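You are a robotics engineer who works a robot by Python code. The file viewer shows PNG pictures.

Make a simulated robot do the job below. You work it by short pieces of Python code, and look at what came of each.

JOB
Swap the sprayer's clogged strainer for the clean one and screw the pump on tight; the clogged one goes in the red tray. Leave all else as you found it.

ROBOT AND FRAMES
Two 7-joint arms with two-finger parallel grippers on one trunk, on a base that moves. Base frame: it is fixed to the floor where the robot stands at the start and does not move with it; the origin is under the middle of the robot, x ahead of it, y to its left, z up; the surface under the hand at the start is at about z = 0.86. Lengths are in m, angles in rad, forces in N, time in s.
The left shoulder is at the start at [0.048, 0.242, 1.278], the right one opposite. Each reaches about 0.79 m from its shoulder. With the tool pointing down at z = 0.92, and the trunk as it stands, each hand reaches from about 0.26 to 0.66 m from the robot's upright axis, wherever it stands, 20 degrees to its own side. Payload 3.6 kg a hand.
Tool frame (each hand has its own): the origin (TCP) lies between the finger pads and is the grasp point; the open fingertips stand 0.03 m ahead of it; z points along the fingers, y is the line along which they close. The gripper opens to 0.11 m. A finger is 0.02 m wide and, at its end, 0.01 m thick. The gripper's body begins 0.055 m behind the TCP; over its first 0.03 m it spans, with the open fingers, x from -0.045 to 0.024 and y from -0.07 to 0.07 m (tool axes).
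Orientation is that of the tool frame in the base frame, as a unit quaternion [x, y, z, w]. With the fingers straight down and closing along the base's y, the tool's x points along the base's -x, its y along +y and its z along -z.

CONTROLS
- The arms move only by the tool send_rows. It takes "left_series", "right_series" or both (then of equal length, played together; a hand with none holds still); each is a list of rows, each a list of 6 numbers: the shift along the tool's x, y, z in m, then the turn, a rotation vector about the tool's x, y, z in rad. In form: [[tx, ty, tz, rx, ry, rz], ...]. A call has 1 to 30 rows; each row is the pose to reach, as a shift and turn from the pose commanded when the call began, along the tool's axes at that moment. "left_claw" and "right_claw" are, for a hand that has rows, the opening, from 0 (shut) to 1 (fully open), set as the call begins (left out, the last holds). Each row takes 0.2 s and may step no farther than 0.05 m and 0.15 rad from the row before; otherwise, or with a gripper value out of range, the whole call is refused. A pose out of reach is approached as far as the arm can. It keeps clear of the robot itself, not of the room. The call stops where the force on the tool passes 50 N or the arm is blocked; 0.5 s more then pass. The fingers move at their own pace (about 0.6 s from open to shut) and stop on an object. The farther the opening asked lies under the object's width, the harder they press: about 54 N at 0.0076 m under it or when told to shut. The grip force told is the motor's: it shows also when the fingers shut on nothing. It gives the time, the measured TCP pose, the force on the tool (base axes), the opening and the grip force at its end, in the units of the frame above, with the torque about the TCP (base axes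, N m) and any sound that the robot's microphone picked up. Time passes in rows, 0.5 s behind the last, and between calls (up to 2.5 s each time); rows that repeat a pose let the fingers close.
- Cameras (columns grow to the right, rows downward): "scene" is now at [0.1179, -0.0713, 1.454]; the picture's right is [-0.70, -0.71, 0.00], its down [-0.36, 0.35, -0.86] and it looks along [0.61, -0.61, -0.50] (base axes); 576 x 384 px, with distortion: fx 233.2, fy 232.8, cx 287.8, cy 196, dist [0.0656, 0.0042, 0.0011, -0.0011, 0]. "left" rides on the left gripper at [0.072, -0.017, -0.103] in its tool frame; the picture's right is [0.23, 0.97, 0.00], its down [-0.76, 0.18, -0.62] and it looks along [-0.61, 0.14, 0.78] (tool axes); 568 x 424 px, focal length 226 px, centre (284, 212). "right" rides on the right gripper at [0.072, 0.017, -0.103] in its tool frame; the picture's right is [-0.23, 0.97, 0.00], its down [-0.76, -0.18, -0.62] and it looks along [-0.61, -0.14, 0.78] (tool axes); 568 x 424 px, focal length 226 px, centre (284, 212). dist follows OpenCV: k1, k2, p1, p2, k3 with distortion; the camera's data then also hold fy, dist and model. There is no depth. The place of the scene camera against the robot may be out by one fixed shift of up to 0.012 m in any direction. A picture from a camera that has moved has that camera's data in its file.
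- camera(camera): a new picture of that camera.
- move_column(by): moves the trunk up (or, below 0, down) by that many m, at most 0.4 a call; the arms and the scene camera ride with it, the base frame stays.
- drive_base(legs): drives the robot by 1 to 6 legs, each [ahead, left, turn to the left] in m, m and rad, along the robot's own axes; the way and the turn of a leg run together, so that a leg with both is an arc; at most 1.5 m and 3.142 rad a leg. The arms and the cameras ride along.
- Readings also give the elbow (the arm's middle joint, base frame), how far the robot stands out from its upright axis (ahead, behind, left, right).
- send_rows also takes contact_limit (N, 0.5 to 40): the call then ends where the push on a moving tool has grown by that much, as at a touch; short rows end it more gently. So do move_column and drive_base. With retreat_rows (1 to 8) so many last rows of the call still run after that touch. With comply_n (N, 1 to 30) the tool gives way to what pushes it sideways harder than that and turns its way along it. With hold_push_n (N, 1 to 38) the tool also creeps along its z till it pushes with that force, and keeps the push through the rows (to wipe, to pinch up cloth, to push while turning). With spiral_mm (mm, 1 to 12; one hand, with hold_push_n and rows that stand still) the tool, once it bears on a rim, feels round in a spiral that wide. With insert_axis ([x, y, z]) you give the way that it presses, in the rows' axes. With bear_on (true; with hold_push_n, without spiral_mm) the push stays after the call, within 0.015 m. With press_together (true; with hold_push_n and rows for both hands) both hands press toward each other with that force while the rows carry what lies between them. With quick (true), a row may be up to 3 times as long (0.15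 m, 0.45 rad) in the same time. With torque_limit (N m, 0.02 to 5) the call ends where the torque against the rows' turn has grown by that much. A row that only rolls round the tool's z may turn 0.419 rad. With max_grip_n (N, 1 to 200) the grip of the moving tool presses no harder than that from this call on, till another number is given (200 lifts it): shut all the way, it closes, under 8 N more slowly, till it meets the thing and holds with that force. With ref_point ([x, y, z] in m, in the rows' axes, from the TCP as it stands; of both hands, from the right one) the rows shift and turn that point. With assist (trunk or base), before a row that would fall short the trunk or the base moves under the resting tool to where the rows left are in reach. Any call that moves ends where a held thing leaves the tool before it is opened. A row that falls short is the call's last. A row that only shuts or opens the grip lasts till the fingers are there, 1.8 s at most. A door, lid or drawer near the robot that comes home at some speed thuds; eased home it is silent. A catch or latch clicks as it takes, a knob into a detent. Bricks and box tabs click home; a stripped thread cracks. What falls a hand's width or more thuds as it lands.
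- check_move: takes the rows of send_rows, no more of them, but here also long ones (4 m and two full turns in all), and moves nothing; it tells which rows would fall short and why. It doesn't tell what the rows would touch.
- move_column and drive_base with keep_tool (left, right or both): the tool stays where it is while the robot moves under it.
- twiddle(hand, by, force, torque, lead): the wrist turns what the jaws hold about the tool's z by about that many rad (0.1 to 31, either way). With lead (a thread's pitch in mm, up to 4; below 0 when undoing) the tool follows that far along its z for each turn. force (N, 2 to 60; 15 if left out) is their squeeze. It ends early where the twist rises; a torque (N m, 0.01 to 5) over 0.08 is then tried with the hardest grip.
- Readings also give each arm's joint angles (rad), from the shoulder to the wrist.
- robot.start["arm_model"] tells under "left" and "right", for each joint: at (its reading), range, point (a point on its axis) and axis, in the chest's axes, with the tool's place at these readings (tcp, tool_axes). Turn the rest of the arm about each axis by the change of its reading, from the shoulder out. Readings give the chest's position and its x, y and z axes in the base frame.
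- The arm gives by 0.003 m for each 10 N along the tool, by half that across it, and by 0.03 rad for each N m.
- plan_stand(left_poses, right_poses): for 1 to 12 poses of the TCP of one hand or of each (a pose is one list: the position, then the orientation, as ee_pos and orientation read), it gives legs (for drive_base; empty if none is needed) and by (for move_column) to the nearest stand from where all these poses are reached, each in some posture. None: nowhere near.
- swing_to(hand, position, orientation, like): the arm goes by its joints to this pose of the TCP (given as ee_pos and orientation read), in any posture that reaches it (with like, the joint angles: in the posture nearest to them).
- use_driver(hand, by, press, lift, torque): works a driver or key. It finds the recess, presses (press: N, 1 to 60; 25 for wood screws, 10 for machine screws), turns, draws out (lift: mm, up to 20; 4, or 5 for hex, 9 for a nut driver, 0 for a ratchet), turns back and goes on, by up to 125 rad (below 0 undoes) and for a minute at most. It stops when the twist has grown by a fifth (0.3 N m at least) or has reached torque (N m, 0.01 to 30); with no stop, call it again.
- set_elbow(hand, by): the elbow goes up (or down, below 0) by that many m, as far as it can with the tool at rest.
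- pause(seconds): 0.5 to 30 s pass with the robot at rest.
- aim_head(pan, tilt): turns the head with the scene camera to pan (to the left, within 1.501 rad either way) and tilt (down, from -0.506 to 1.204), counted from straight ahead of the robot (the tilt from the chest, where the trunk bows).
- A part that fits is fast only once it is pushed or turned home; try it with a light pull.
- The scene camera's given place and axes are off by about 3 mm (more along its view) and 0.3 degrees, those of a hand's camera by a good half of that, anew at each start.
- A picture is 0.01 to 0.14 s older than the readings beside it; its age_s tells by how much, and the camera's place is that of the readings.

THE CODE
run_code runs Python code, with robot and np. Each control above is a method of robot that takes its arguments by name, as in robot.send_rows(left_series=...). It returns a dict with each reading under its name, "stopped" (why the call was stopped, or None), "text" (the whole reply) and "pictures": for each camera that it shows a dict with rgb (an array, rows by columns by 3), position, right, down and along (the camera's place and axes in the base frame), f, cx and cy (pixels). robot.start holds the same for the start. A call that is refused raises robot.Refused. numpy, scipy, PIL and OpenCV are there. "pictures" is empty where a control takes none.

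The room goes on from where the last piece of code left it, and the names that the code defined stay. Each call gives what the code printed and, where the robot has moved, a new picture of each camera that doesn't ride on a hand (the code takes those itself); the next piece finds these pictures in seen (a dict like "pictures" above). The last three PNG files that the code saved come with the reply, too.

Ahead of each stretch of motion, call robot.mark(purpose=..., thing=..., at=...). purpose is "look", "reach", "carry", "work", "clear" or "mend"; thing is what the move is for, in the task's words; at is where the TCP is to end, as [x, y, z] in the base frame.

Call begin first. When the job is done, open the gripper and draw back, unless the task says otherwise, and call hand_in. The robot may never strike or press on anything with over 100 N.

Request:
begin()

```text
The code runs in /workdir/runs/start0.
t: 0.0
left_ee_pos: [0.4069, -0.0665, 1.3523]
left_orientation: [-0.001, 1.0, 0.0, 0.001]
left_contact_force: [0.4, -0.2, -0.2]
left_ft_torque: [0.02, -0.02, 0.01]
left_opening: 0.11
left_grip_force: 0.1
left_joint angles: [2.365, -0.082, -1.703, 1.103, -1.59, 2.147, -2.688]
left_elbow: [0.2823, 0.1872, 1.478]
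right_ee_pos: [0.323, -0.3491, 1.2726]
right_orientation: [-0.002, 1.0, 0.001, 0.0]
right_contact_force: [-0.1, -0.5, 0.4]
right_ft_torque: [0.01, -0.02, 0.01]
right_opening: 0.1101
right_grip_force: 0.1
right_joint angles: [0.166, 2.396, 0.103, 2.108, 2.861, -1.583, 0.906]
right_elbow: [0.0582, -0.4521, 1.509]
trunk travel left (down, up): [-0.393, 0.37]
robot x, y, heading: [0.0002, -0.0025, 0.002]
stands out: [0.462, 0.27, 0.299, 0.528]
chest position: [0.0273, -0.0007, 1.2807]
chest axes: [[0.997, 0.0, -0.0774], [0.0, 1.0, 0.0002], [0.0774, -0.0002, 0.997]]
head pan, tilt: [-0.782, 0.525]
at 0 s; pictures: scene
```

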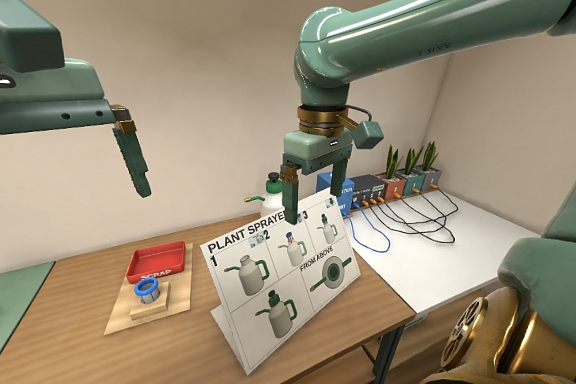

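```python
from PIL import Image
import cv2
print(robot.start.keys())
print(robot.start['arm_model'])
def save(p,name,scale=2,crop=None):
    im=Image.fromarray(p['rgb'] if isinstance(p,dict) else p)
    if crop: im=im.crop(crop)
    im=im.resize((int(im.width*scale),int(im.height*scale)),Image.LANCZOS); im.save(name)
P={}
for c in ['scene','left','right']:
    r=robot.camera(camera=c); P[c]=r['pictures'][c]; print({k:v for k,v in P[c].items() if k!='rgb'})
save(P['scene'],'s.png',5,(180,150,400,384))
save(P['left'],'l.png');save(P['right'],'r.png')
```

```text
dict_keys(['stopped', 'text', 't', 'left_ee_pos', 'left_orientation', 'left_contact_force', 'left_ft_torque', 'left_opening', 'left_grip_force', 'left_joint angles', 'left_elbow', 'right_ee_pos', 'right_orientation', 'right_contact_force', 'right_ft_torque', 'right_opening', 'right_grip_force', 'right_joint angles', 'right_elbow', 'trunk travel left (down, up)', 'robot x, y, heading', 'stands out', 'chest position', 'chest axes', 'head pan, tilt', 'pictures', 'arm_model'])
{'left': {'at': [2.36544, -0.08221, -1.70431, 1.10287, -1.58999, 2.14623, -2.68728], 'range': [[-1.15192, 2.96706], [-0.40143, 2.56563], [-2.56563, 2.56563], [0.03491, 2.51327], [-2.86234, 2.86234], [-2.86234, 2.86234], [-3.00197, 3.00197]], 'point': [[0.0195, 0.1739, 0.0002], [0.0195, 0.242, 0.0002], [0.0848, 0.2343, 0.0668], [0.2384, 0.1876, 0.2177], [0.2882, 0.1138, 0.2554], [0.3564, -0.0661, 0.2918], [0.3607, -0.0662, 0.237]], 'axis': [[0.0, -1.0, 0.0002], [-0.7138, 0.0001, 0.7003], [-0.6979, 0.082, -0.7114], [0.7151, 0.1325, -0.6863], [-0.3486, 0.9186, -0.186], [0.3383, 0.7796, 0.5271], [-0.0769, 0.0008, 0.997]], 'slides': [False, False, False, False, False, False, False], 'tcp': [0.371, -0.0663, 0.1024], 'tool_axes': [[-0.997, -0.0028, -0.0769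], [-0.0027, 1.0, -0.001], [0.0769, -0.0008, -0.997]]}, 'right': {'at': [0.16546, 2.39634, 0.10315, 2.10906, 2.8599, -1.58371, 0.906], 'range': [[-1.15192, 2.96706], [-0.40143, 2.56563], [-2.56563, 2.56563], [0.03491, 2.51327], [-2.86234, 2.86234], [-2.86234, 2.86234], [-3.00197, 3.00197]], 'point': [[0.0195, -0.1734, 0.0003], [0.0195, -0.2415, 0.0003], [0.0081, -0.3049, 0.0681], [0.0099, -0.4508, 0.2333], [0.1038, -0.4286, 0.2391], [0.279, -0.3478, 0.2055], [0.2833, -0.3478, 0.1507]], 'axis': [[0.0, -1.0, 0.0002], [-0.9863, 0.0, -0.1651], [-0.1213, -0.678, 0.725], [-0.2129, 0.7312, 0.6481], [0.8946, 0.4125, -0.1716], [0.7191, -0.5326, -0.4463], [0.0773, 0.0007, -0.997]], 'slides': [False, False, False, False, False, False, False], 'tcp': [0.2937, -0.3477, 0.0161], 'tool_axes': [[-0.997, -0.0018, -0.0772], [-0.0019, 1.0, 0.0006], [0.0773, 0.0007, -0.997]]}}
{'position': array([ 0.1179, -0.0713,  1.454 ]), 'right': array([-7.040e-01, -7.102e-01,  1.000e-04]), 'down': array([-0.3564,  0.3532, -0.865 ]), 'along': array([ 0.6143, -0.6091, -0.5017]), 'f': 233.2, 'cx': 287.8, 'cy': 196.0, 'fy': 232.8, 'dist': array([ 0.0656,  0.0042,  0.0011, -0.0011,  0.    ]), 'model': 'radial', 'age_s': 0.025}
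{'position': array([ 0.3347, -0.0835,  1.4552]), 'right': array([-0.2299,  0.9732,  0.0012]), 'down': array([0.7617, 0.1793, 0.6226]), 'along': array([ 0.6058,  0.1441, -0.7825]), 'f': 226.5, 'cx': 284.0, 'cy': 212.0, 'age_s': 0.042}
{'position': array([ 0.2509, -0.3326,  1.375 ]), 'right': array([0.2259, 0.9742, 0.001 ]), 'down': array([ 0.7626, -0.1775,  0.622 ]), 'along': array([ 0.6062, -0.1398, -0.783 ]), 'f': 226.5, 'cx': 284.0, 'cy': 212.0, 'age_s': 0.042}
at 0 s; pictures: s.png, l.png, r.png
```

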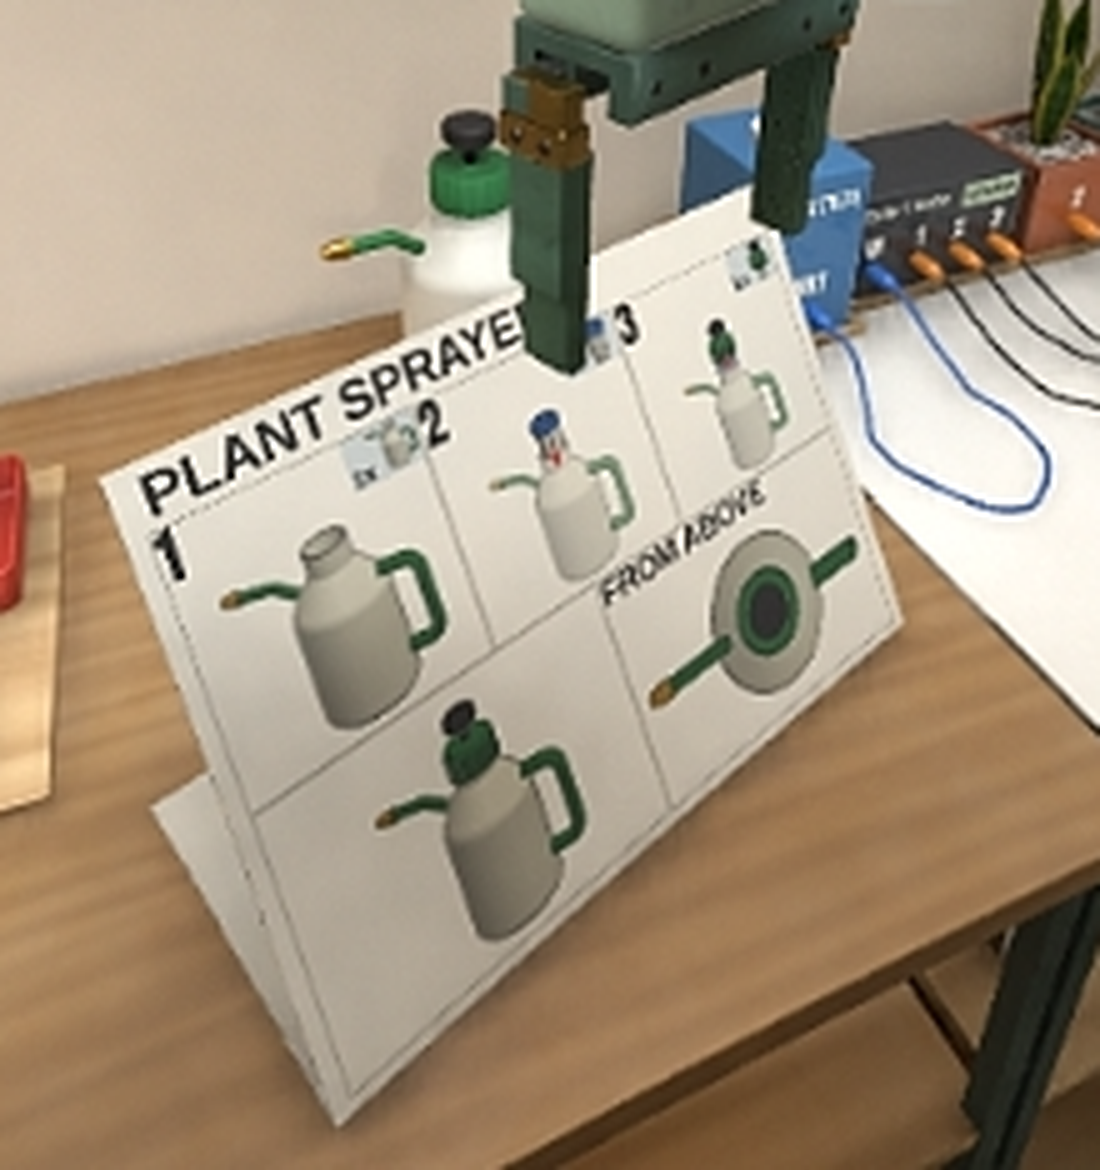

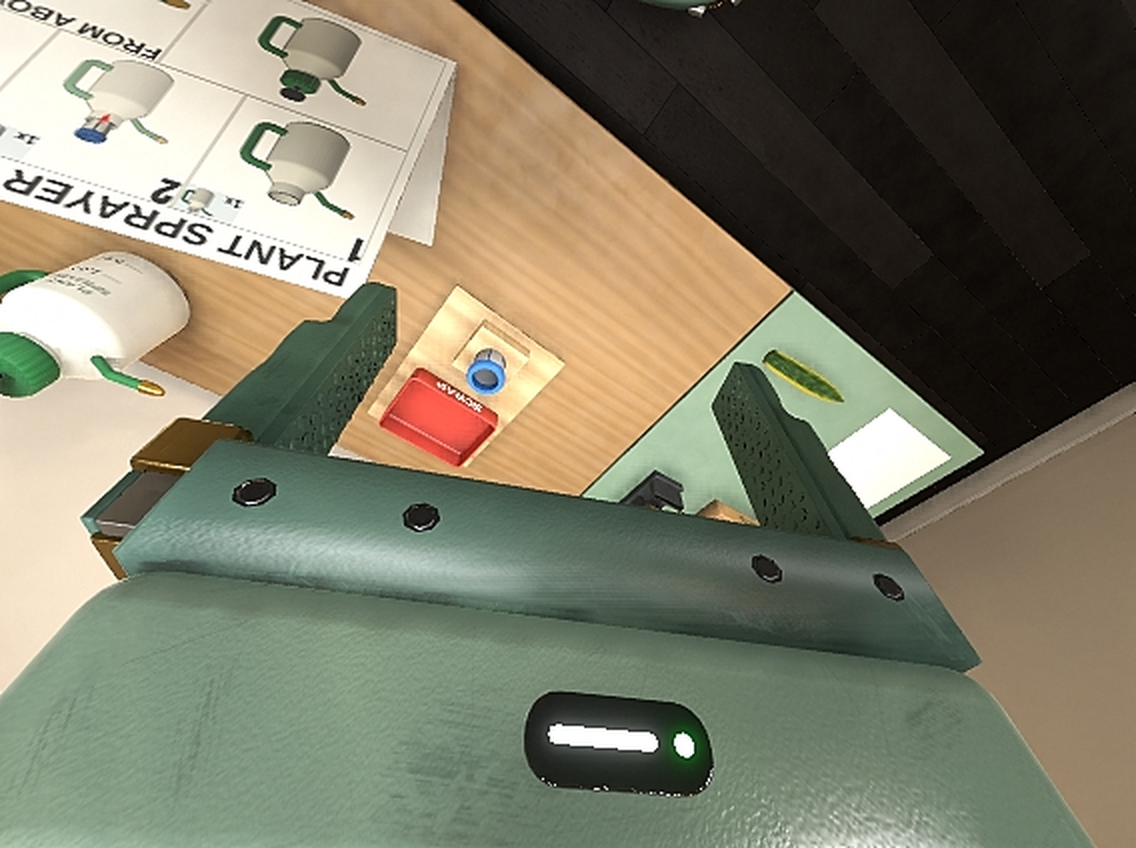

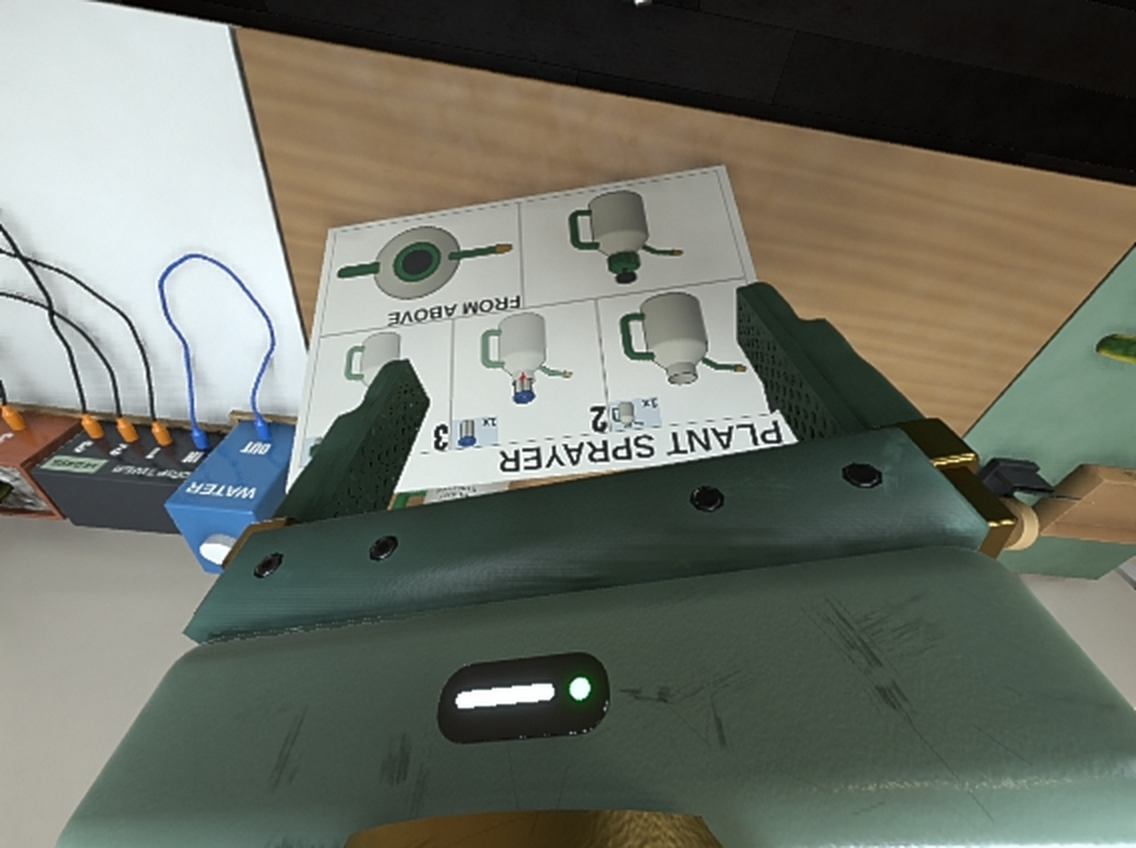

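```python
from scipy.spatial.transform import Rotation as Rot
np.set_printoptions(precision=4,suppress=True)
def ray(p,u,v):
    if 'dist' in p:
        K=np.array([[p['f'],0,p['cx']],[0,p['fy'],p['cy']],[0,0,1.]])
        x,y=cv2.undistortPoints(np.array([[[u,v]]],float),K,np.array(p['dist'])).ravel()
    else: x=(u-p['cx'])/p['f']; y=(v-p['cy'])/p['f']
    d=x*p['right']+y*p['down']+p['along']; return np.array(p['position']),d/np.linalg.norm(d)
def proj(p,X):
    d=np.atleast_2d(np.array(X,float))-p['position']; c=np.stack([d@p['right'],d@p['down'],d@p['along']],1)
    if 'dist' in p:
        K=np.array([[p['f'],0,p['cx']],[0,p['fy'],p['cy']],[0,0,1.]])
        return cv2.projectPoints(c,np.zeros(3),np.zeros(3),K,np.array(p['dist']))[0].reshape(-1,2).squeeze()
    return np.stack([p['cx']+p['f']*c[:,0]/c[:,2],p['cy']+p['f']*c[:,1]/c[:,2]],1).squeeze()
def onz(p,u,v,z):
    o,d=ray(p,u,v); return o+d*(z-o[2])/d[2]
def tri(*obs):
    A=np.zeros((3,3));b=np.zeros(3);R=[ray(*o) for o in obs]
    for o,d in R:
        M=np.eye(3)-np.outer(d,d);A+=M;b+=M@o
    X=np.linalg.solve(A,b)
    return X,[round(float(np.linalg.norm(np.cross(X-o,d))),4) for o,d in R]
S,L,Rr=P['scene'],P['left'],P['right']
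sc=lambda u,v:(S,180+u/5-.4,150+v/5-.4)
l2=lambda u,v:(L,u/2-.25,v/2-.25)
r2=lambda u,v:(Rr,u/2-.25,v/2-.25)
print('card TL',tri(sc(102,479),l2(350,298)))
print('card BL',tri(sc(340,1126),l2(457,63),r2(724,166)))
print('card BR',tri(sc(903,625),r2(328,228)))
print('card back',tri(sc(152,806),l2(433,246)))
print('nozzle',tri(sc(322,251),l2(163,391)))
print('cap',tri(sc(470,183),l2(24,364)))
print('strainer',tri((S,146.5,285.5),l2(486,376)))
print('board',tri((S,104.5,333.5),l2(565,362)),tri((S,190,308),l2(457,286)))
print('table corner',tri((S,415,315),r2(231,27)))
print('table corner2',onz(*l2(793,290),.86))
save(S,'s.png',8,(90,220,220,350))
save(L,'l.png',6,(0,100,160,220))
save(L,'l2.png',8,(170,130,300,245))
```

```text
card TL (array([ 0.509 , -0.2085,  1.1226]), [0.0051, 0.0051])
card BL (array([ 0.3632, -0.1953,  0.8532]), [0.0023, 0.0029, 0.0023])
card BR (array([ 0.3328, -0.6252,  0.8399]), [0.0035, 0.0035])
card back (array([ 0.5499, -0.2069,  0.8641]), [0.0017, 0.0017])
nozzle (array([ 0.7075, -0.4474,  1.0445]), [0.0019, 0.0019])
cap (array([ 0.6975, -0.5717,  1.0525]), [0.0005, 0.0005])
strainer (array([ 0.6808, -0.1131,  0.936 ]), [0.0024, 0.0024])
board (array([ 0.6718, -0.0068,  0.8731]), [0.0017, 0.0017]) (array([ 0.5949, -0.173 ,  0.8657]), [0.0015, 0.0015])
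table corner (array([ 0.1598, -0.6204,  0.8292]), [0.0047, 0.0047])
table corner2 [0.4983 0.2694 0.86  ]
at 0 s; pictures: s.png, l.png, l2.png
```

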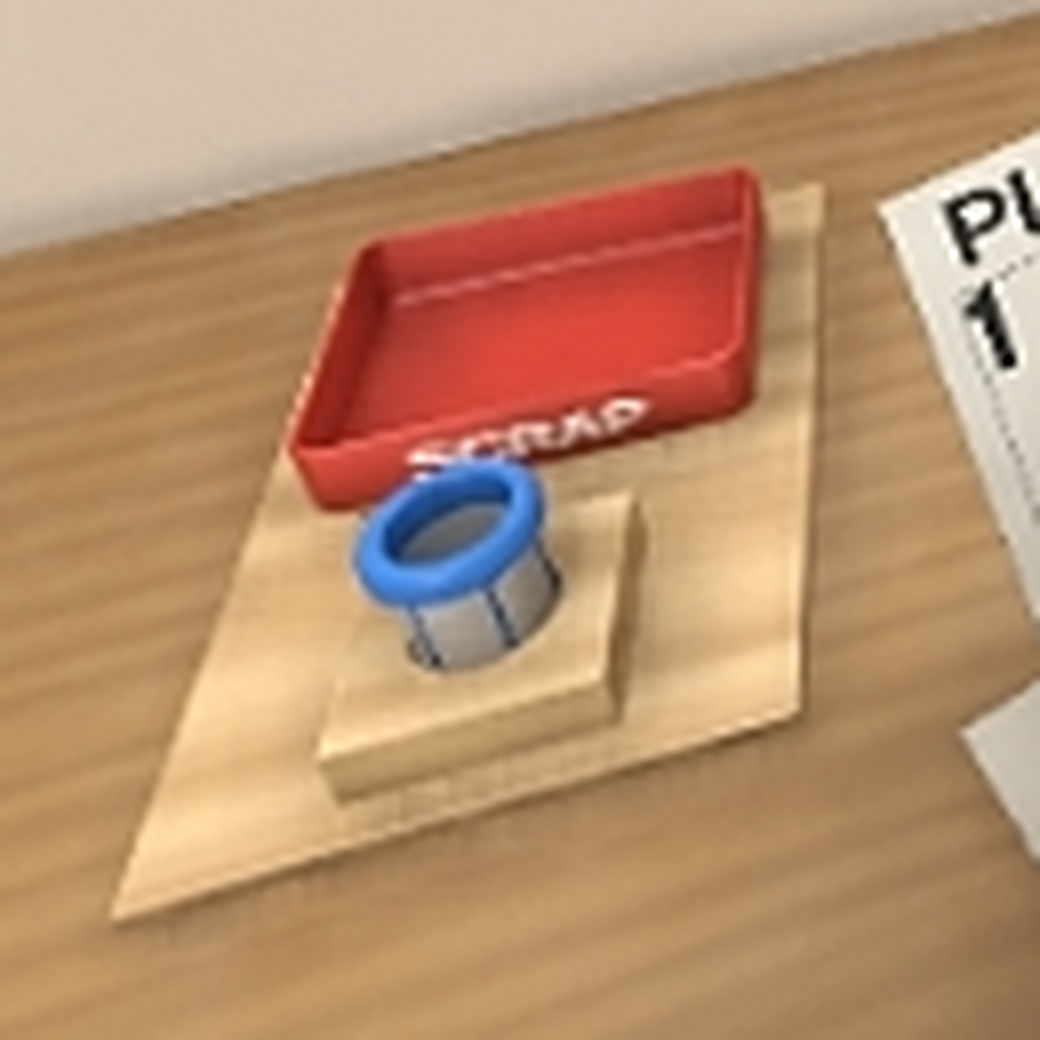

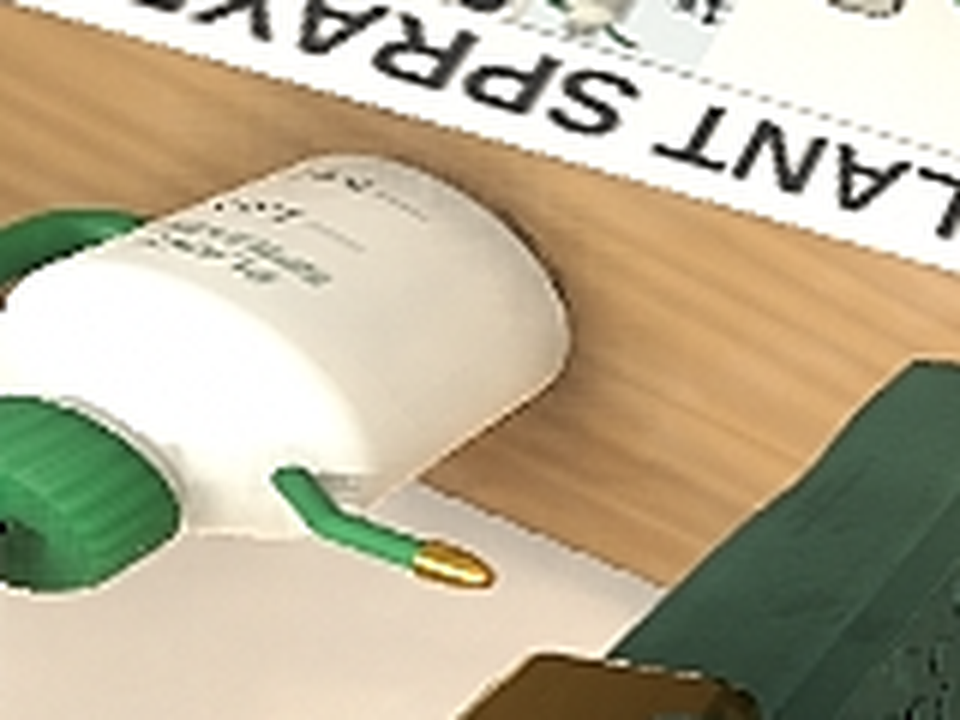

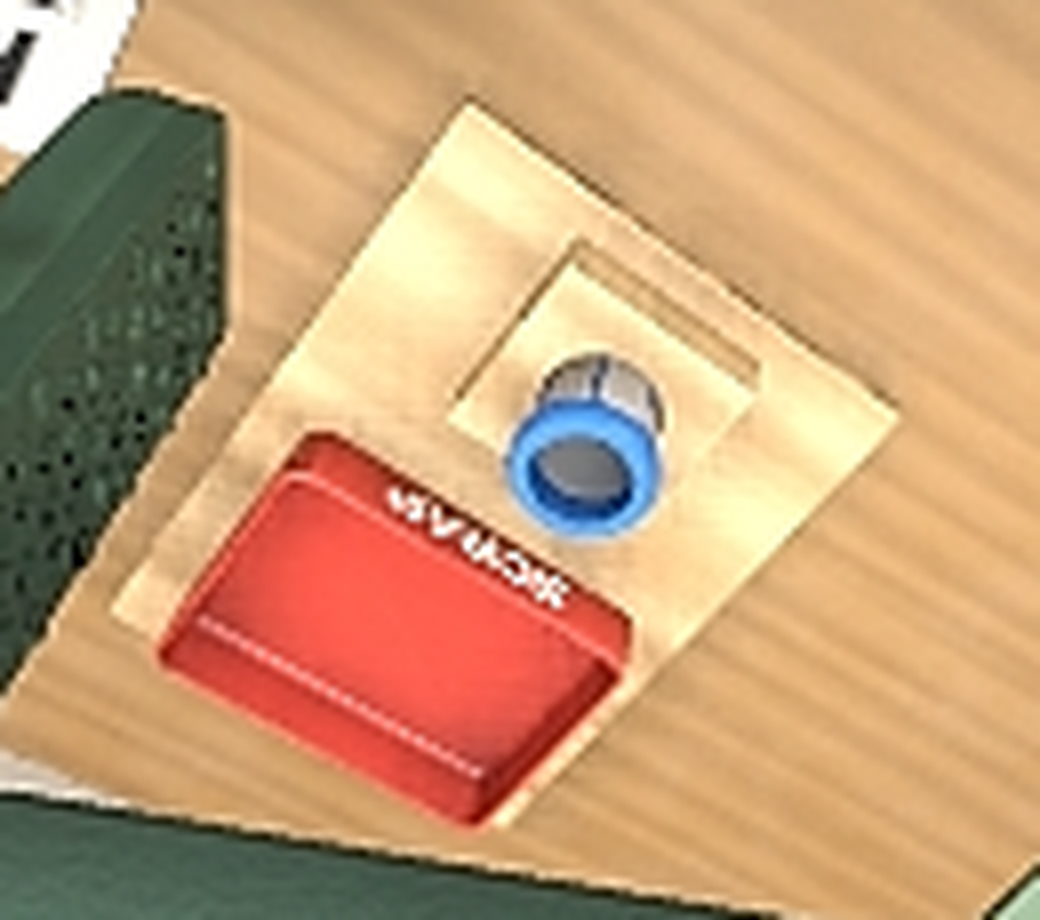

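```python
def Rdown(yaw): # fingers down; yaw 0: tool x along -x
    return Rot.from_euler('z',yaw)*Rot.from_quat([0,1,0,0])
def pose(p,R): return [float(x) for x in list(p)+list(R.as_quat())]
for yaw in [-0.4,-1.2,0.4]:
    r=robot.plan_stand(left_poses=[pose([0.69,-0.56,1.08],Rdown(yaw))]); print('L',yaw,r['text'])
    r=robot.plan_stand(right_poses=[pose([0.69,-0.56,1.08],Rdown(yaw))]); print('R',yaw,r['text'])
print(tri(l2(700,10),r2(642,2)))
for uv in [(231,27),(700,110),(1130,185)]: print('edgeR',onz(*r2(*uv),.86))
for uv in [(456,0),(793,290),(985,452)]: print('edgeL',onz(*l2(*uv),.86))
for uv in [(415,315),(283,383),(56,262),(0,272),(258,213),(150,238)]: print('edgeS',onz(S,*uv,.86))
print('backedge',onz(L,420/6,100+482/6,.86),onz(L,660/6,100+585/6,.86))
print('right edge',onz(*r2(305,370),.86))
save(np.ascontiguousarray(Rr['rgb'][::-1,::-1]),'r.png',5,(160,165,430,350))
save(S,'s.png',6,(300,270,480,384))
save(S,'s2.png',10,(235,160,335,240))
```

```text
L -0.4 legs: [[0.0, -0.3, 0.0], [0.0, 0.0, -1.571]]
by: 0.0
R -0.4 legs: [[0.075, -0.15, 0.0], [0.0, 0.0, 0.524]]
by: -0.1
L -1.2 legs: [[0.0, -0.3, 0.0], [0.0, 0.0, -1.571]]
by: 0.0
R -1.2 legs: [[0.075, -0.15, 0.0], [0.0, 0.0, 0.524]]
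by: -0.1
L 0.4 legs: [[0.0, -0.3, 0.0], [0.0, 0.0, -1.571]]
by: 0.0
R 0.4 legs: [[0.075, -0.15, 0.0], [0.0, 0.0, 0.524]]
by: -0.1
(array([ 0.3985, -0.4175,  2.6935]), [0.1233, 0.1233])
edgeR [ 0.1613 -0.6076  0.86  ]
edgeR [ 0.3113 -0.2197  0.86  ]
edgeR [0.4749 0.206  0.86  ]
edgeL [ 0.3125 -0.1992  0.86  ]
edgeL [0.4983 0.2694 0.86  ]
edgeL [0.6874 0.7568 0.86  ]
edgeS [ 0.1609 -0.5893  0.86  ]
edgeS [ 0.2976 -0.2358  0.86  ]
edgeS [1.0729 0.0465 0.86  ]
edgeS [1.136  0.1576 0.86  ]
edgeS [ 0.8311 -0.5896  0.86  ]
edgeS [ 0.9877 -0.1971  0.86  ]
backedge [ 0.8245 -0.6307  0.86  ] [ 0.8651 -0.5281  0.86  ]
right edge [ 0.4807 -0.7436  0.86  ]
at 0 s; pictures: scene, r.png, s.png, s2.png
```

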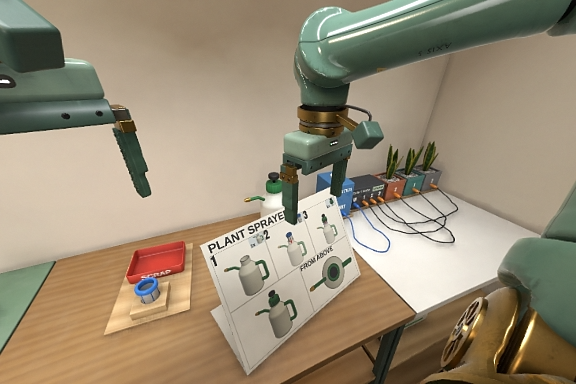

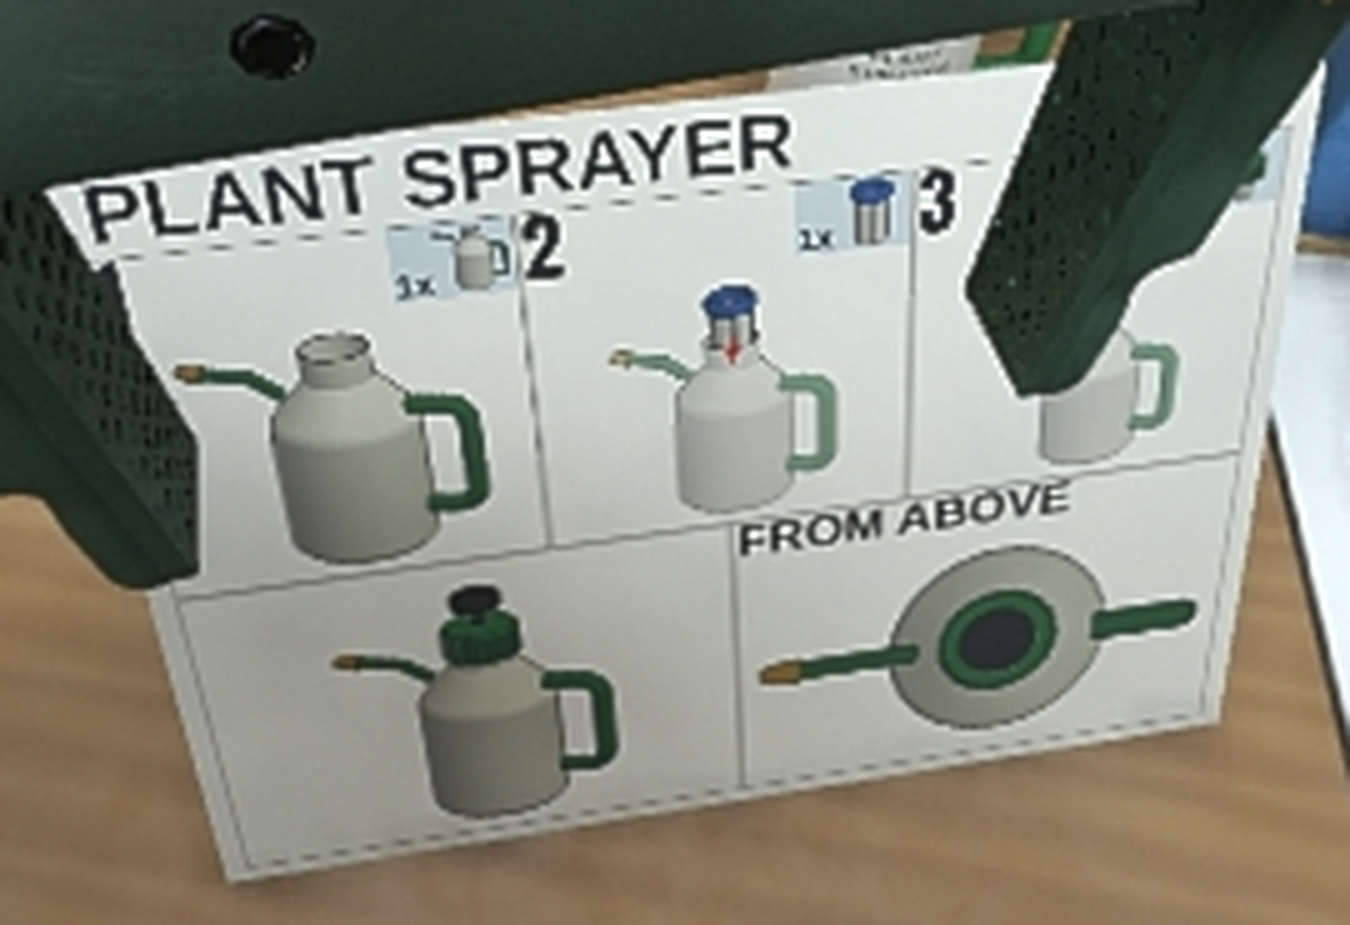

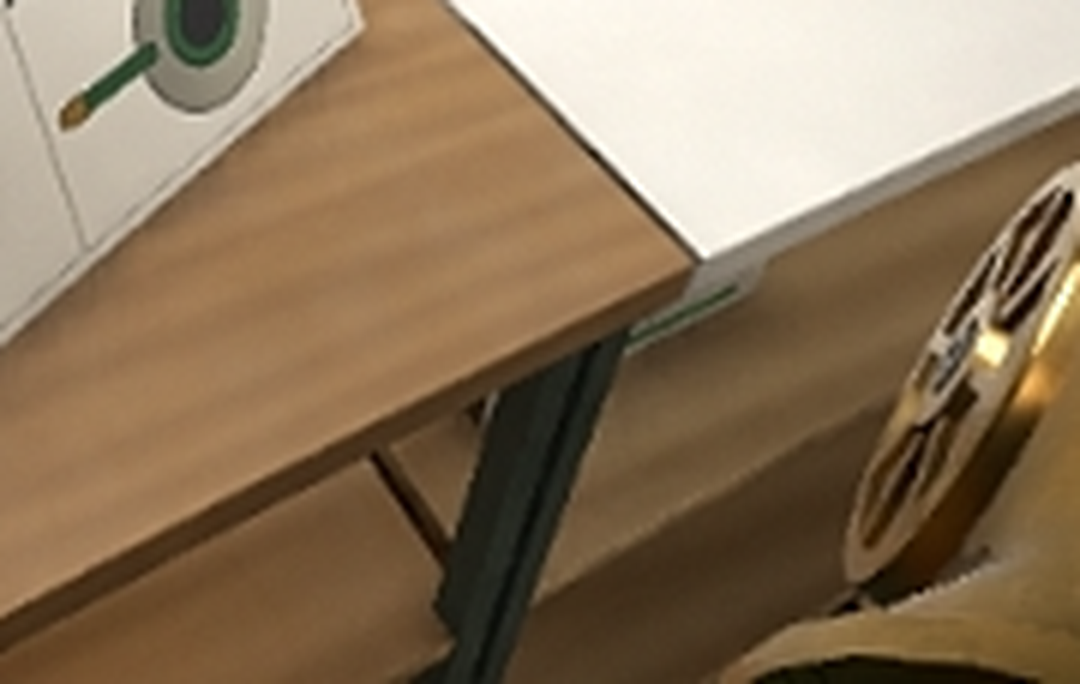

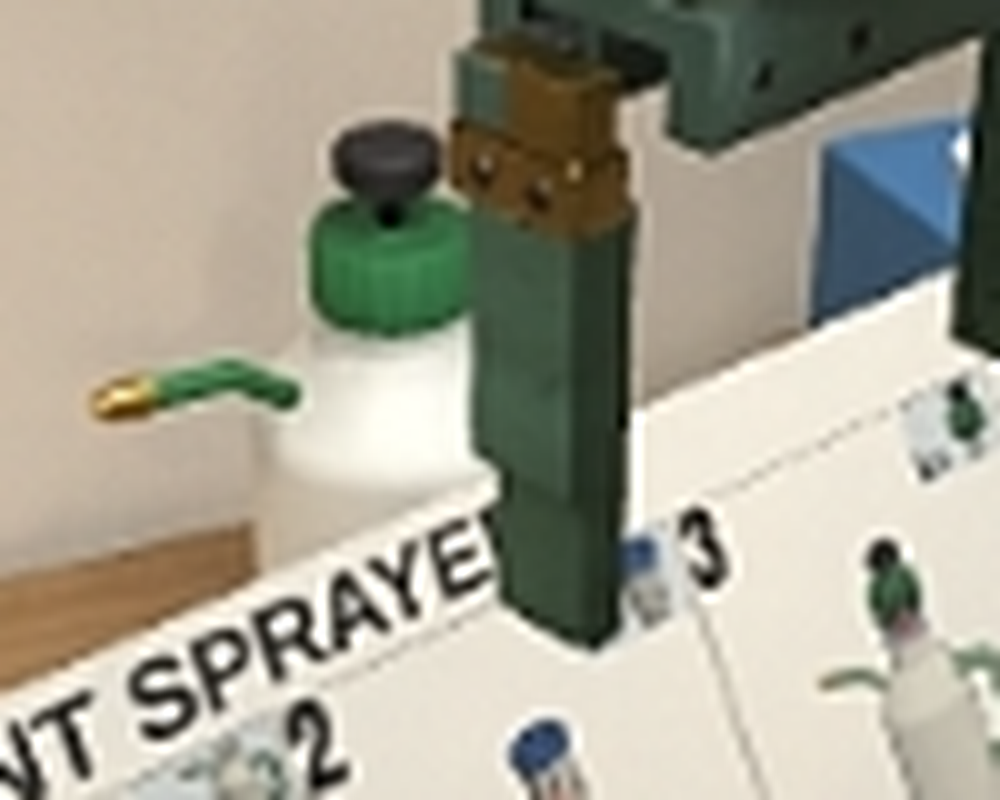

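```python
TH=-np.radians(21.1); U=np.array([np.cos(TH),np.sin(TH),0]); V=np.array([-np.sin(TH),np.cos(TH),0]); Z=np.array([0,0,1.])
def uv(p): return np.array([np.dot(p[:2],U[:2]),np.dot(p[:2],V[:2])]+list(p[2:3]))
def W(u,v,z): return u*U+v*V+z*Z
def endof(legs,st=(0,0,0)):
    x,y,h=st
    for a,l,t in legs:
        x+=a*np.cos(h)-l*np.sin(h); y+=a*np.sin(h)+l*np.cos(h); h+=t
    return uv(np.array([x,y])),np.degrees(h-TH)
for u in [0.66,0.7,0.74,0.78,0.82,0.86]:
    r=robot.plan_stand(left_poses=[pose(W(u,0.24,1.09),Rdown(TH))],right_poses=[pose(W(u,-0.24,1.09),Rdown(TH))])
    print(u,r['text'].replace('\n',' '), endof(r['legs']) if r.get('legs') is not None else None)
for u in [0.8,0.85,0.9,0.95,1.0]:
    r=robot.plan_stand(right_poses=[pose(W(u,-0.28,1.09),Rdown(TH))])
    print(u,r['text'].replace('\n',' '), endof(r['legs']) if r.get('legs') is not None else None)
```

```text
0.66 legs: [[0.075, -0.15, 0.0], [0.0, 0.0, -0.262]] by: -0.1 (array([ 0.124 , -0.1129]), np.float64(6.088505767572432))
0.7 legs: [[0.075, -0.15, 0.0], [0.0, 0.0, -0.262]] by: -0.2 (array([ 0.124 , -0.1129]), np.float64(6.088505767572432))
0.74 legs: None by: None None
0.78 legs: None by: None None
0.82 legs: None by: None None
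0.86 legs: None by: None None
0.8 legs: [[0.075, -0.15, 0.0], [0.0, 0.0, 0.262]] by: -0.1 (array([ 0.124 , -0.1129]), np.float64(36.11149423242757))
0.85 legs: [[0.075, -0.15, 0.0], [0.0, 0.0, 0.524]] by: 0.0 (array([ 0.124 , -0.1129]), np.float64(51.12298846485513))
0.9 legs: [[0.075, -0.15, 0.0], [0.0, 0.0, 0.524]] by: -0.1 (array([ 0.124 , -0.1129]), np.float64(51.12298846485513))
0.95 legs: None by: None None
1.0 legs: None by: None None
at 0 s; pictures: scene
```

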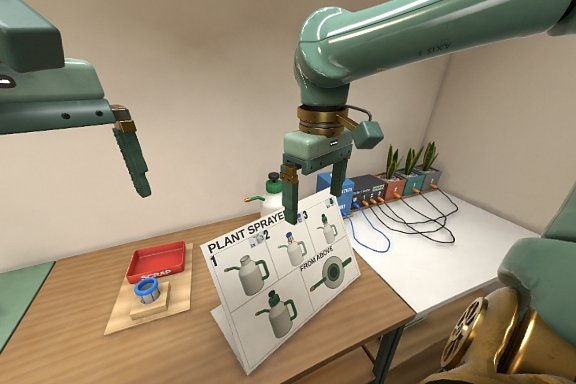

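```python
from scipy.optimize import least_squares
AM=robot.start['arm_model']; ST=dict(robot.start)
def fk(side,q,st=None):
    st=st or ST; m=AM[side]; T=np.eye(4); pts=[]
    for i in range(7):
        p=np.array(m['point'][i]); pts.append((T@np.r_[p,1])[:3])
        R=Rot.from_rotvec(np.array(m['axis'][i])/np.linalg.norm(m['axis'][i])*(q[i]-m['at'][i])).as_matrix()
        A=np.eye(4);A[:3,:3]=R;A[:3,3]=p-R@p;T=T@A
    C=np.array(st['chest axes']).T; c=np.array(st['chest position'])
    return c+C@(T@np.r_[m['tcp'],1])[:3],Rot.from_matrix(C@T[:3,:3]@np.array(m['tool_axes']).T),np.array([c+C@p for p in pts])
for s in ['left','right']:
    p,R,pts=fk(s,ST[s+'_joint angles']); print(p,R.as_quat(),pts[3])
def ik(side,p,R,q0,st=None,w=0.01):
    rg=np.array(AM[side]['range']); q0=np.clip(q0,rg[:,0]+1e-3,rg[:,1]-1e-3)
    def f(q):
        a,b,_=fk(side,q,st); return np.r_[(a-p)*3,(b*R.inv()).as_rotvec(),w*(q-q0)]
    r=least_squares(f,q0,bounds=(rg[:,0],rg[:,1])); return r.x,np.linalg.norm(r.fun[:6])
def stand(u,v,hrel,z=1.2807):
    Rz=Rot.from_euler('z',TH+np.radians(hrel))
    return {'chest position':W(u,v,z)+Rz.apply([0.027,0,0]),'chest axes':Rz.apply(robot.start['chest axes'])}
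def circ(c,r,n=60):
    t=np.linspace(0,2*np.pi,n); return np.array(c)+r*np.stack([np.cos(t),np.sin(t),0*t],1)
def overlay(p,curves,name,scale,crop):
    im=Image.fromarray(p['rgb']).crop(crop); im=np.array(im.resize((int(im.width*scale),int(im.height*scale)),Image.LANCZOS))
    for c in curves:
        q=(np.atleast_2d(proj(p,c))+.5-np.array(crop[:2]))*scale-.5
        if len(q)==1: cv2.circle(im,tuple(int(x) for x in q[0]),3,(255,0,255),-1)
        else: cv2.polylines(im,[np.round(q).astype(np.int32)],False,(255,0,255),1)
    Image.fromarray(im).save(name)
c=np.array([0.692,-0.563])
cv=[circ([*c,z],r) for z,r in [(.86,.06),(.99,.06),(1.045,.033),(1.075,.033),(1.11,.02)]]
overlay(S,cv,'s.png',10,(235,160,335,240)); overlay(L,cv,'l.png',6,(0,100,160,220)); overlay(Rr,cv,'r.png',6,(160,200,300,290))
```

```text
[ 0.4048 -0.0671  1.3542] [-0.0008  1.     -0.0007 -0.0008] [0.2819 0.1869 1.4793]
[ 0.3216 -0.3483  1.2743] [-0.0002  1.      0.0014  0.0005] [ 0.0551 -0.4516  1.5124]
at 0 s; pictures: s.png, l.png, r.png
```

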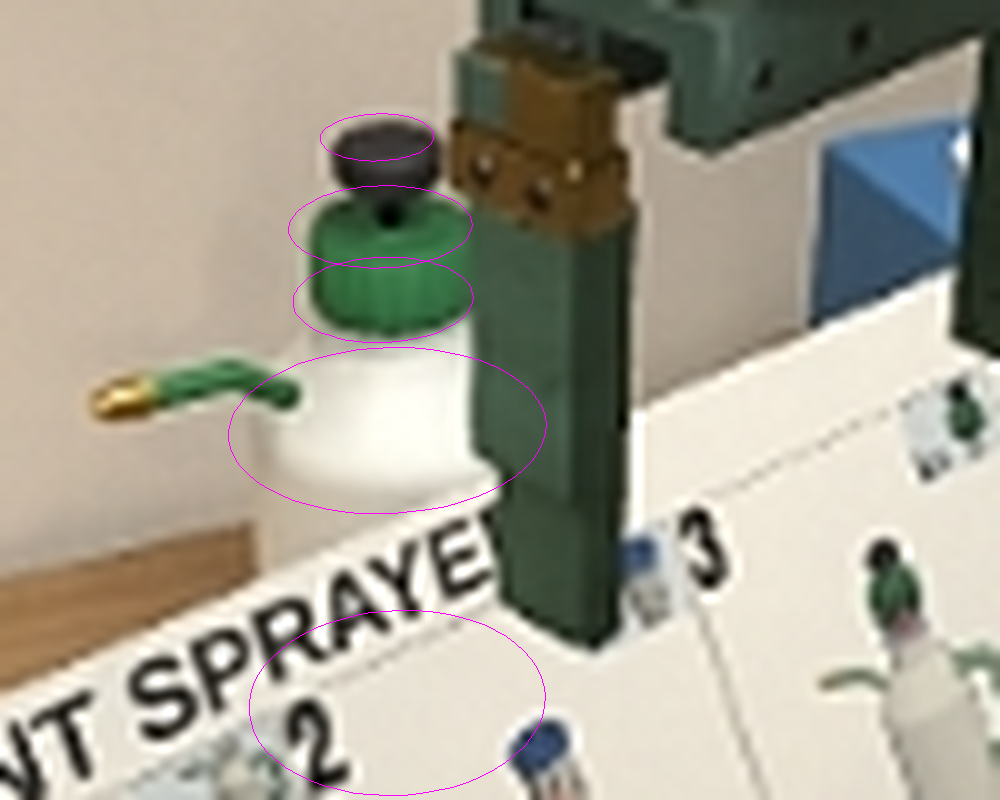

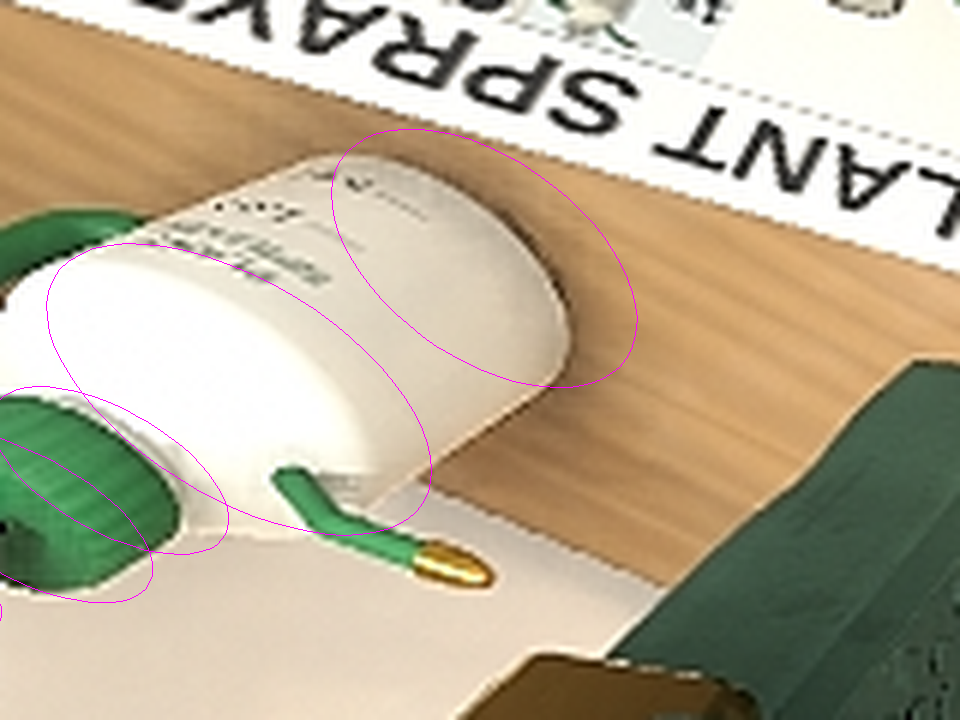

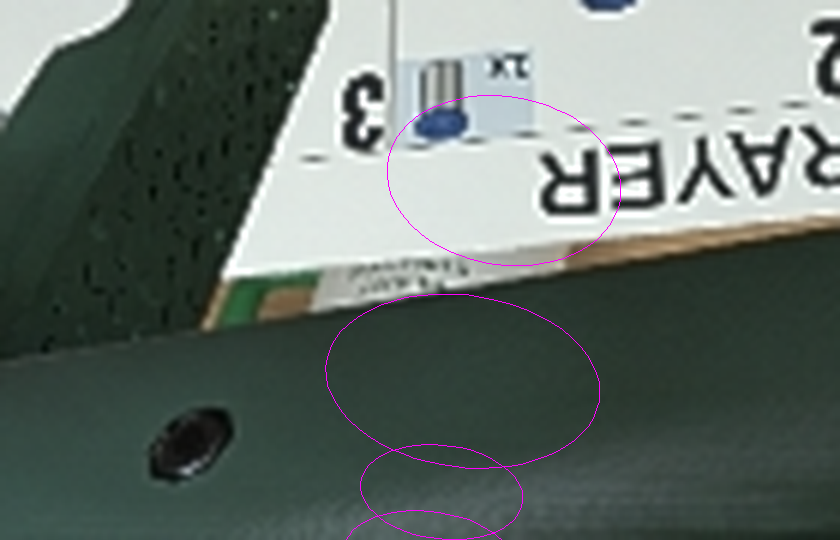

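```python
from scipy.spatial.transform import Slerp
C0=np.array([0.70,-0.582,0])
def yawR(rel): return Rdown(TH+np.radians(rel))
def track(side,q,a,b,n=20,sa=None,sb=None):
    # a,b=(p,yawrel)
    em=0
    for t in np.linspace(0,1,n)[1:]:
        st=stand(*(np.array(sa)*(1-t)+np.array(sb)*t))
        q,e=ik(side,a[0]*(1-t)+b[0]*t,yawR(a[1]*(1-t)+b[1]*t),q,st); em=max(em,e)
    print(np.round(q,2),round(em,3),'elbow',uv(fk(side,q,st)[2][3])); return q
s0=(0,0,21.1); s1=(0.105,-0.13,50); s2=(0.10,0.33,0)
for y in [90,110]:
    q=np.array(ST['right_joint angles'])
    pr=W(*s1[:2],0)+Rot.from_euler('z',np.radians(28.9)).apply(ST['right_ee_pos'])
    q=track('right',q,(pr,50),(C0+1.17*Z,y),sa=s1,sb=s1)
    q=track('right',q,(C0+1.17*Z,y),(C0+1.065*Z,y),sa=s1,sb=s1)
    q=track('right',q,(C0+1.17*Z,y),(W(.53,.27,1.17),y-170),sa=s1,sb=s2)
    q=track('right',q,(W(.53,.27,1.17),y-170),(W(.53,.27,1.065),y-170),sa=s2,sb=s2)
    q=track('right',q,(W(.53,.27,1.065),y-170),(W(.53,.27,1.065),0),sa=s2,sb=s2)
    q=track('right',q,(W(.53,.27,1.065),0),(W(.675,.14,.95),0),sa=s2,sb=s2)
    q=track('right',q,(W(.675,.14,.95),0),(W(.78,.14,.95),0),sa=s2,sb=s2)
    print()
l8=lambda u,v:(L,170+(u+.5)/8-.5,130+(v+.5)/8-.5); s8=lambda u,v:(S,90+(u+.5)/8-.5,220+(v+.5)/8-.5)
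for n,a,b in [('tray NL',(625,672),(290,447)),('tray NR',(297,468),(750,350)),('tray FR',(155,660),(755,166)),('tray FL',(470,832),(360,245)),('blk NL',(758,398),(320,762)),('blk NR',(572,262),(605,680)),('blk FR',(448,415),(634,492)),('str',(583,472),(450,528)),('brdNL',(902,415),(110,918)),('brdNR',(468,100),(800,708)),('brdFR',(110,608),(822,184))]:
    X,e=tri(l8(*a),s8(*b)); print(n,uv(X),e)
```

```text
[-0.35  1.88  0.23  1.04  2.51 -1.86 -0.54] 0.0 elbow [ 0.5896 -0.3875  1.3598]
[-0.62  1.81  0.27  1.08  2.4  -1.53 -0.68] 0.0 elbow [ 0.5982 -0.3862  1.3248]
[-1.02  2.57  1.24  1.88  2.41 -1.54  3.  ] 0.193 elbow [ 0.3973 -0.0583  1.3966]
[-1.15  2.57  1.12  1.95  2.15 -1.32  3.  ] 0.209 elbow [ 0.4107 -0.0594  1.3599]
[-1.15  2.57  1.14  1.99  2.12 -1.36  1.71] 0.202 elbow [ 0.4107 -0.0592  1.3606]
[-1.15  2.57  0.72  1.59  2.15 -0.96  1.04] 0.289 elbow [ 0.4102 -0.0652  1.3501]
[-1.15  2.57  0.75  1.43  2.23 -0.96  0.88] 0.495 elbow [ 0.4103 -0.0648  1.3506]

[-0.37  1.86  0.29  1.04  2.49 -1.9  -0.87] 0.0 elbow [ 0.5902 -0.3892  1.3543]
[-0.64  1.8   0.32  1.08  2.38 -1.55 -1.01] 0.0 elbow [ 0.5979 -0.3879  1.3211]
[-1.15  2.57  1.42  1.92  2.38 -1.73  2.89] 0.155 elbow [ 0.4092 -0.0572  1.3685]
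[-1.15  2.57  1.14  1.99  2.12 -1.36  2.76] 0.201 elbow [ 0.4107 -0.0592  1.3606]
[-1.15  2.57  1.14  1.99  2.12 -1.36  1.71] 0.202 elbow [ 0.4107 -0.0592  1.3606]
[-1.15  2.57  0.72  1.59  2.15 -0.96  1.04] 0.289 elbow [ 0.4102 -0.0652  1.3501]
[-1.15  2.57  0.75  1.43  2.23 -0.96  0.88] 0.495 elbow [ 0.4103 -0.0648  1.3506]

tray NL [0.7684 0.2023 0.9087] [0.0031, 0.0031]
tray NR [0.7621 0.0591 0.8963] [0.0006, 0.0006]
tray FR [0.8698 0.0496 0.9033] [0.0028, 0.0028]
tray FL [0.884  0.1932 0.9038] [0.005, 0.005]
blk NL [0.6504 0.1873 0.8812] [0.002, 0.002]
blk NR [0.6356 0.1059 0.8901] [0.0025, 0.0025]
blk FR [0.7129 0.0976 0.8915] [0.0032, 0.0032]
str [0.6808 0.1416 0.9321] [0.0033, 0.0033]
brdNL [0.6344 0.2401 0.8659] [0.0025, 0.0025]
brdNR [0.6123 0.0521 0.8726] [0.0023, 0.0023]
brdFR [0.8776 0.0262 0.8785] [0.0032, 0.0032]
at 0 s; pictures: none, as the robot has not moved
```

```python
def Rhandle(hdir,tilt):  # hdir: direction (table frame, deg) in which the handle sticks out; tilt below level
    a=TH+np.radians(hdir); h=np.array([np.cos(a),np.sin(a),0]); t=np.radians(tilt)
    z=-h*np.cos(t)-Z*np.sin(t); x=-h*np.sin(t)+Z*np.cos(t)
    return Rot.from_matrix(np.stack([x,np.cross(z,x),z],1)),h
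Rh,h=Rhandle(125,20)
r=robot.plan_stand(right_poses=[pose(C0+1.06*Z,yawR(0)),pose(C0+1.18*Z,yawR(0)),pose(W(.82,.125,.94),yawR(0)),pose(W(.5,.25,1.06),yawR(0))],left_poses=[pose(W(.5,.25,.96)+h*.1,Rh)])
print(r['text'],endof(r['legs']))
for v in [-0.1,0,0.1]:
  for u in [.9,.92,.94]:
    r=robot.plan_stand(right_poses=[pose(W(u,v,1.06),yawR(0))]); print(u,v,r['text'].replace('\n',' '), endof(r['legs']) if r.get('legs') is not None else None)
r=robot.check_move(right_series=[[-.1,0,0,0,0,0],[-.25,0.1,0.05,0,0,0]]); print(r)
s1=(0.11,0.02,55); st1=stand(*s1)
rng=np.random.default_rng(0)
def sols(side,p,R,st,n=60):
    rg=np.array(AM[side]['range']); out=[]
    for i in range(n):
        q,e=ik(side,p,R,rng.uniform(rg[:,0],rg[:,1]),st,w=0.003)
        if e<2e-3: out.append((np.min(np.minimum(q-rg[:,0],rg[:,1]-q)),q,uv(fk(side,q,st)[2][3])))
    return sorted(out,key=lambda x:x[2][2])
for n,p in [('home',C0+1.15*Z),('work',W(.5,.25,1.06)),('str',W(.68,.14,.95))]:
    print(n)
    for m,q,e in sols('right',p,yawR(0),st1,30): print(round(m,2),np.round(q,2),e)
```

```text
Traceback (most recent call last):
  File "code7", line 8, in <module>
    print(r['text'],endof(r['legs']))
                    ~~~~~^^^^^^^^^^^
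  File "code4", line 7, in endof
    for a,l,t in legs:
                 ^^^^
TypeError: 'NoneType' object is not iterable
at 0 s; pictures: scene
```

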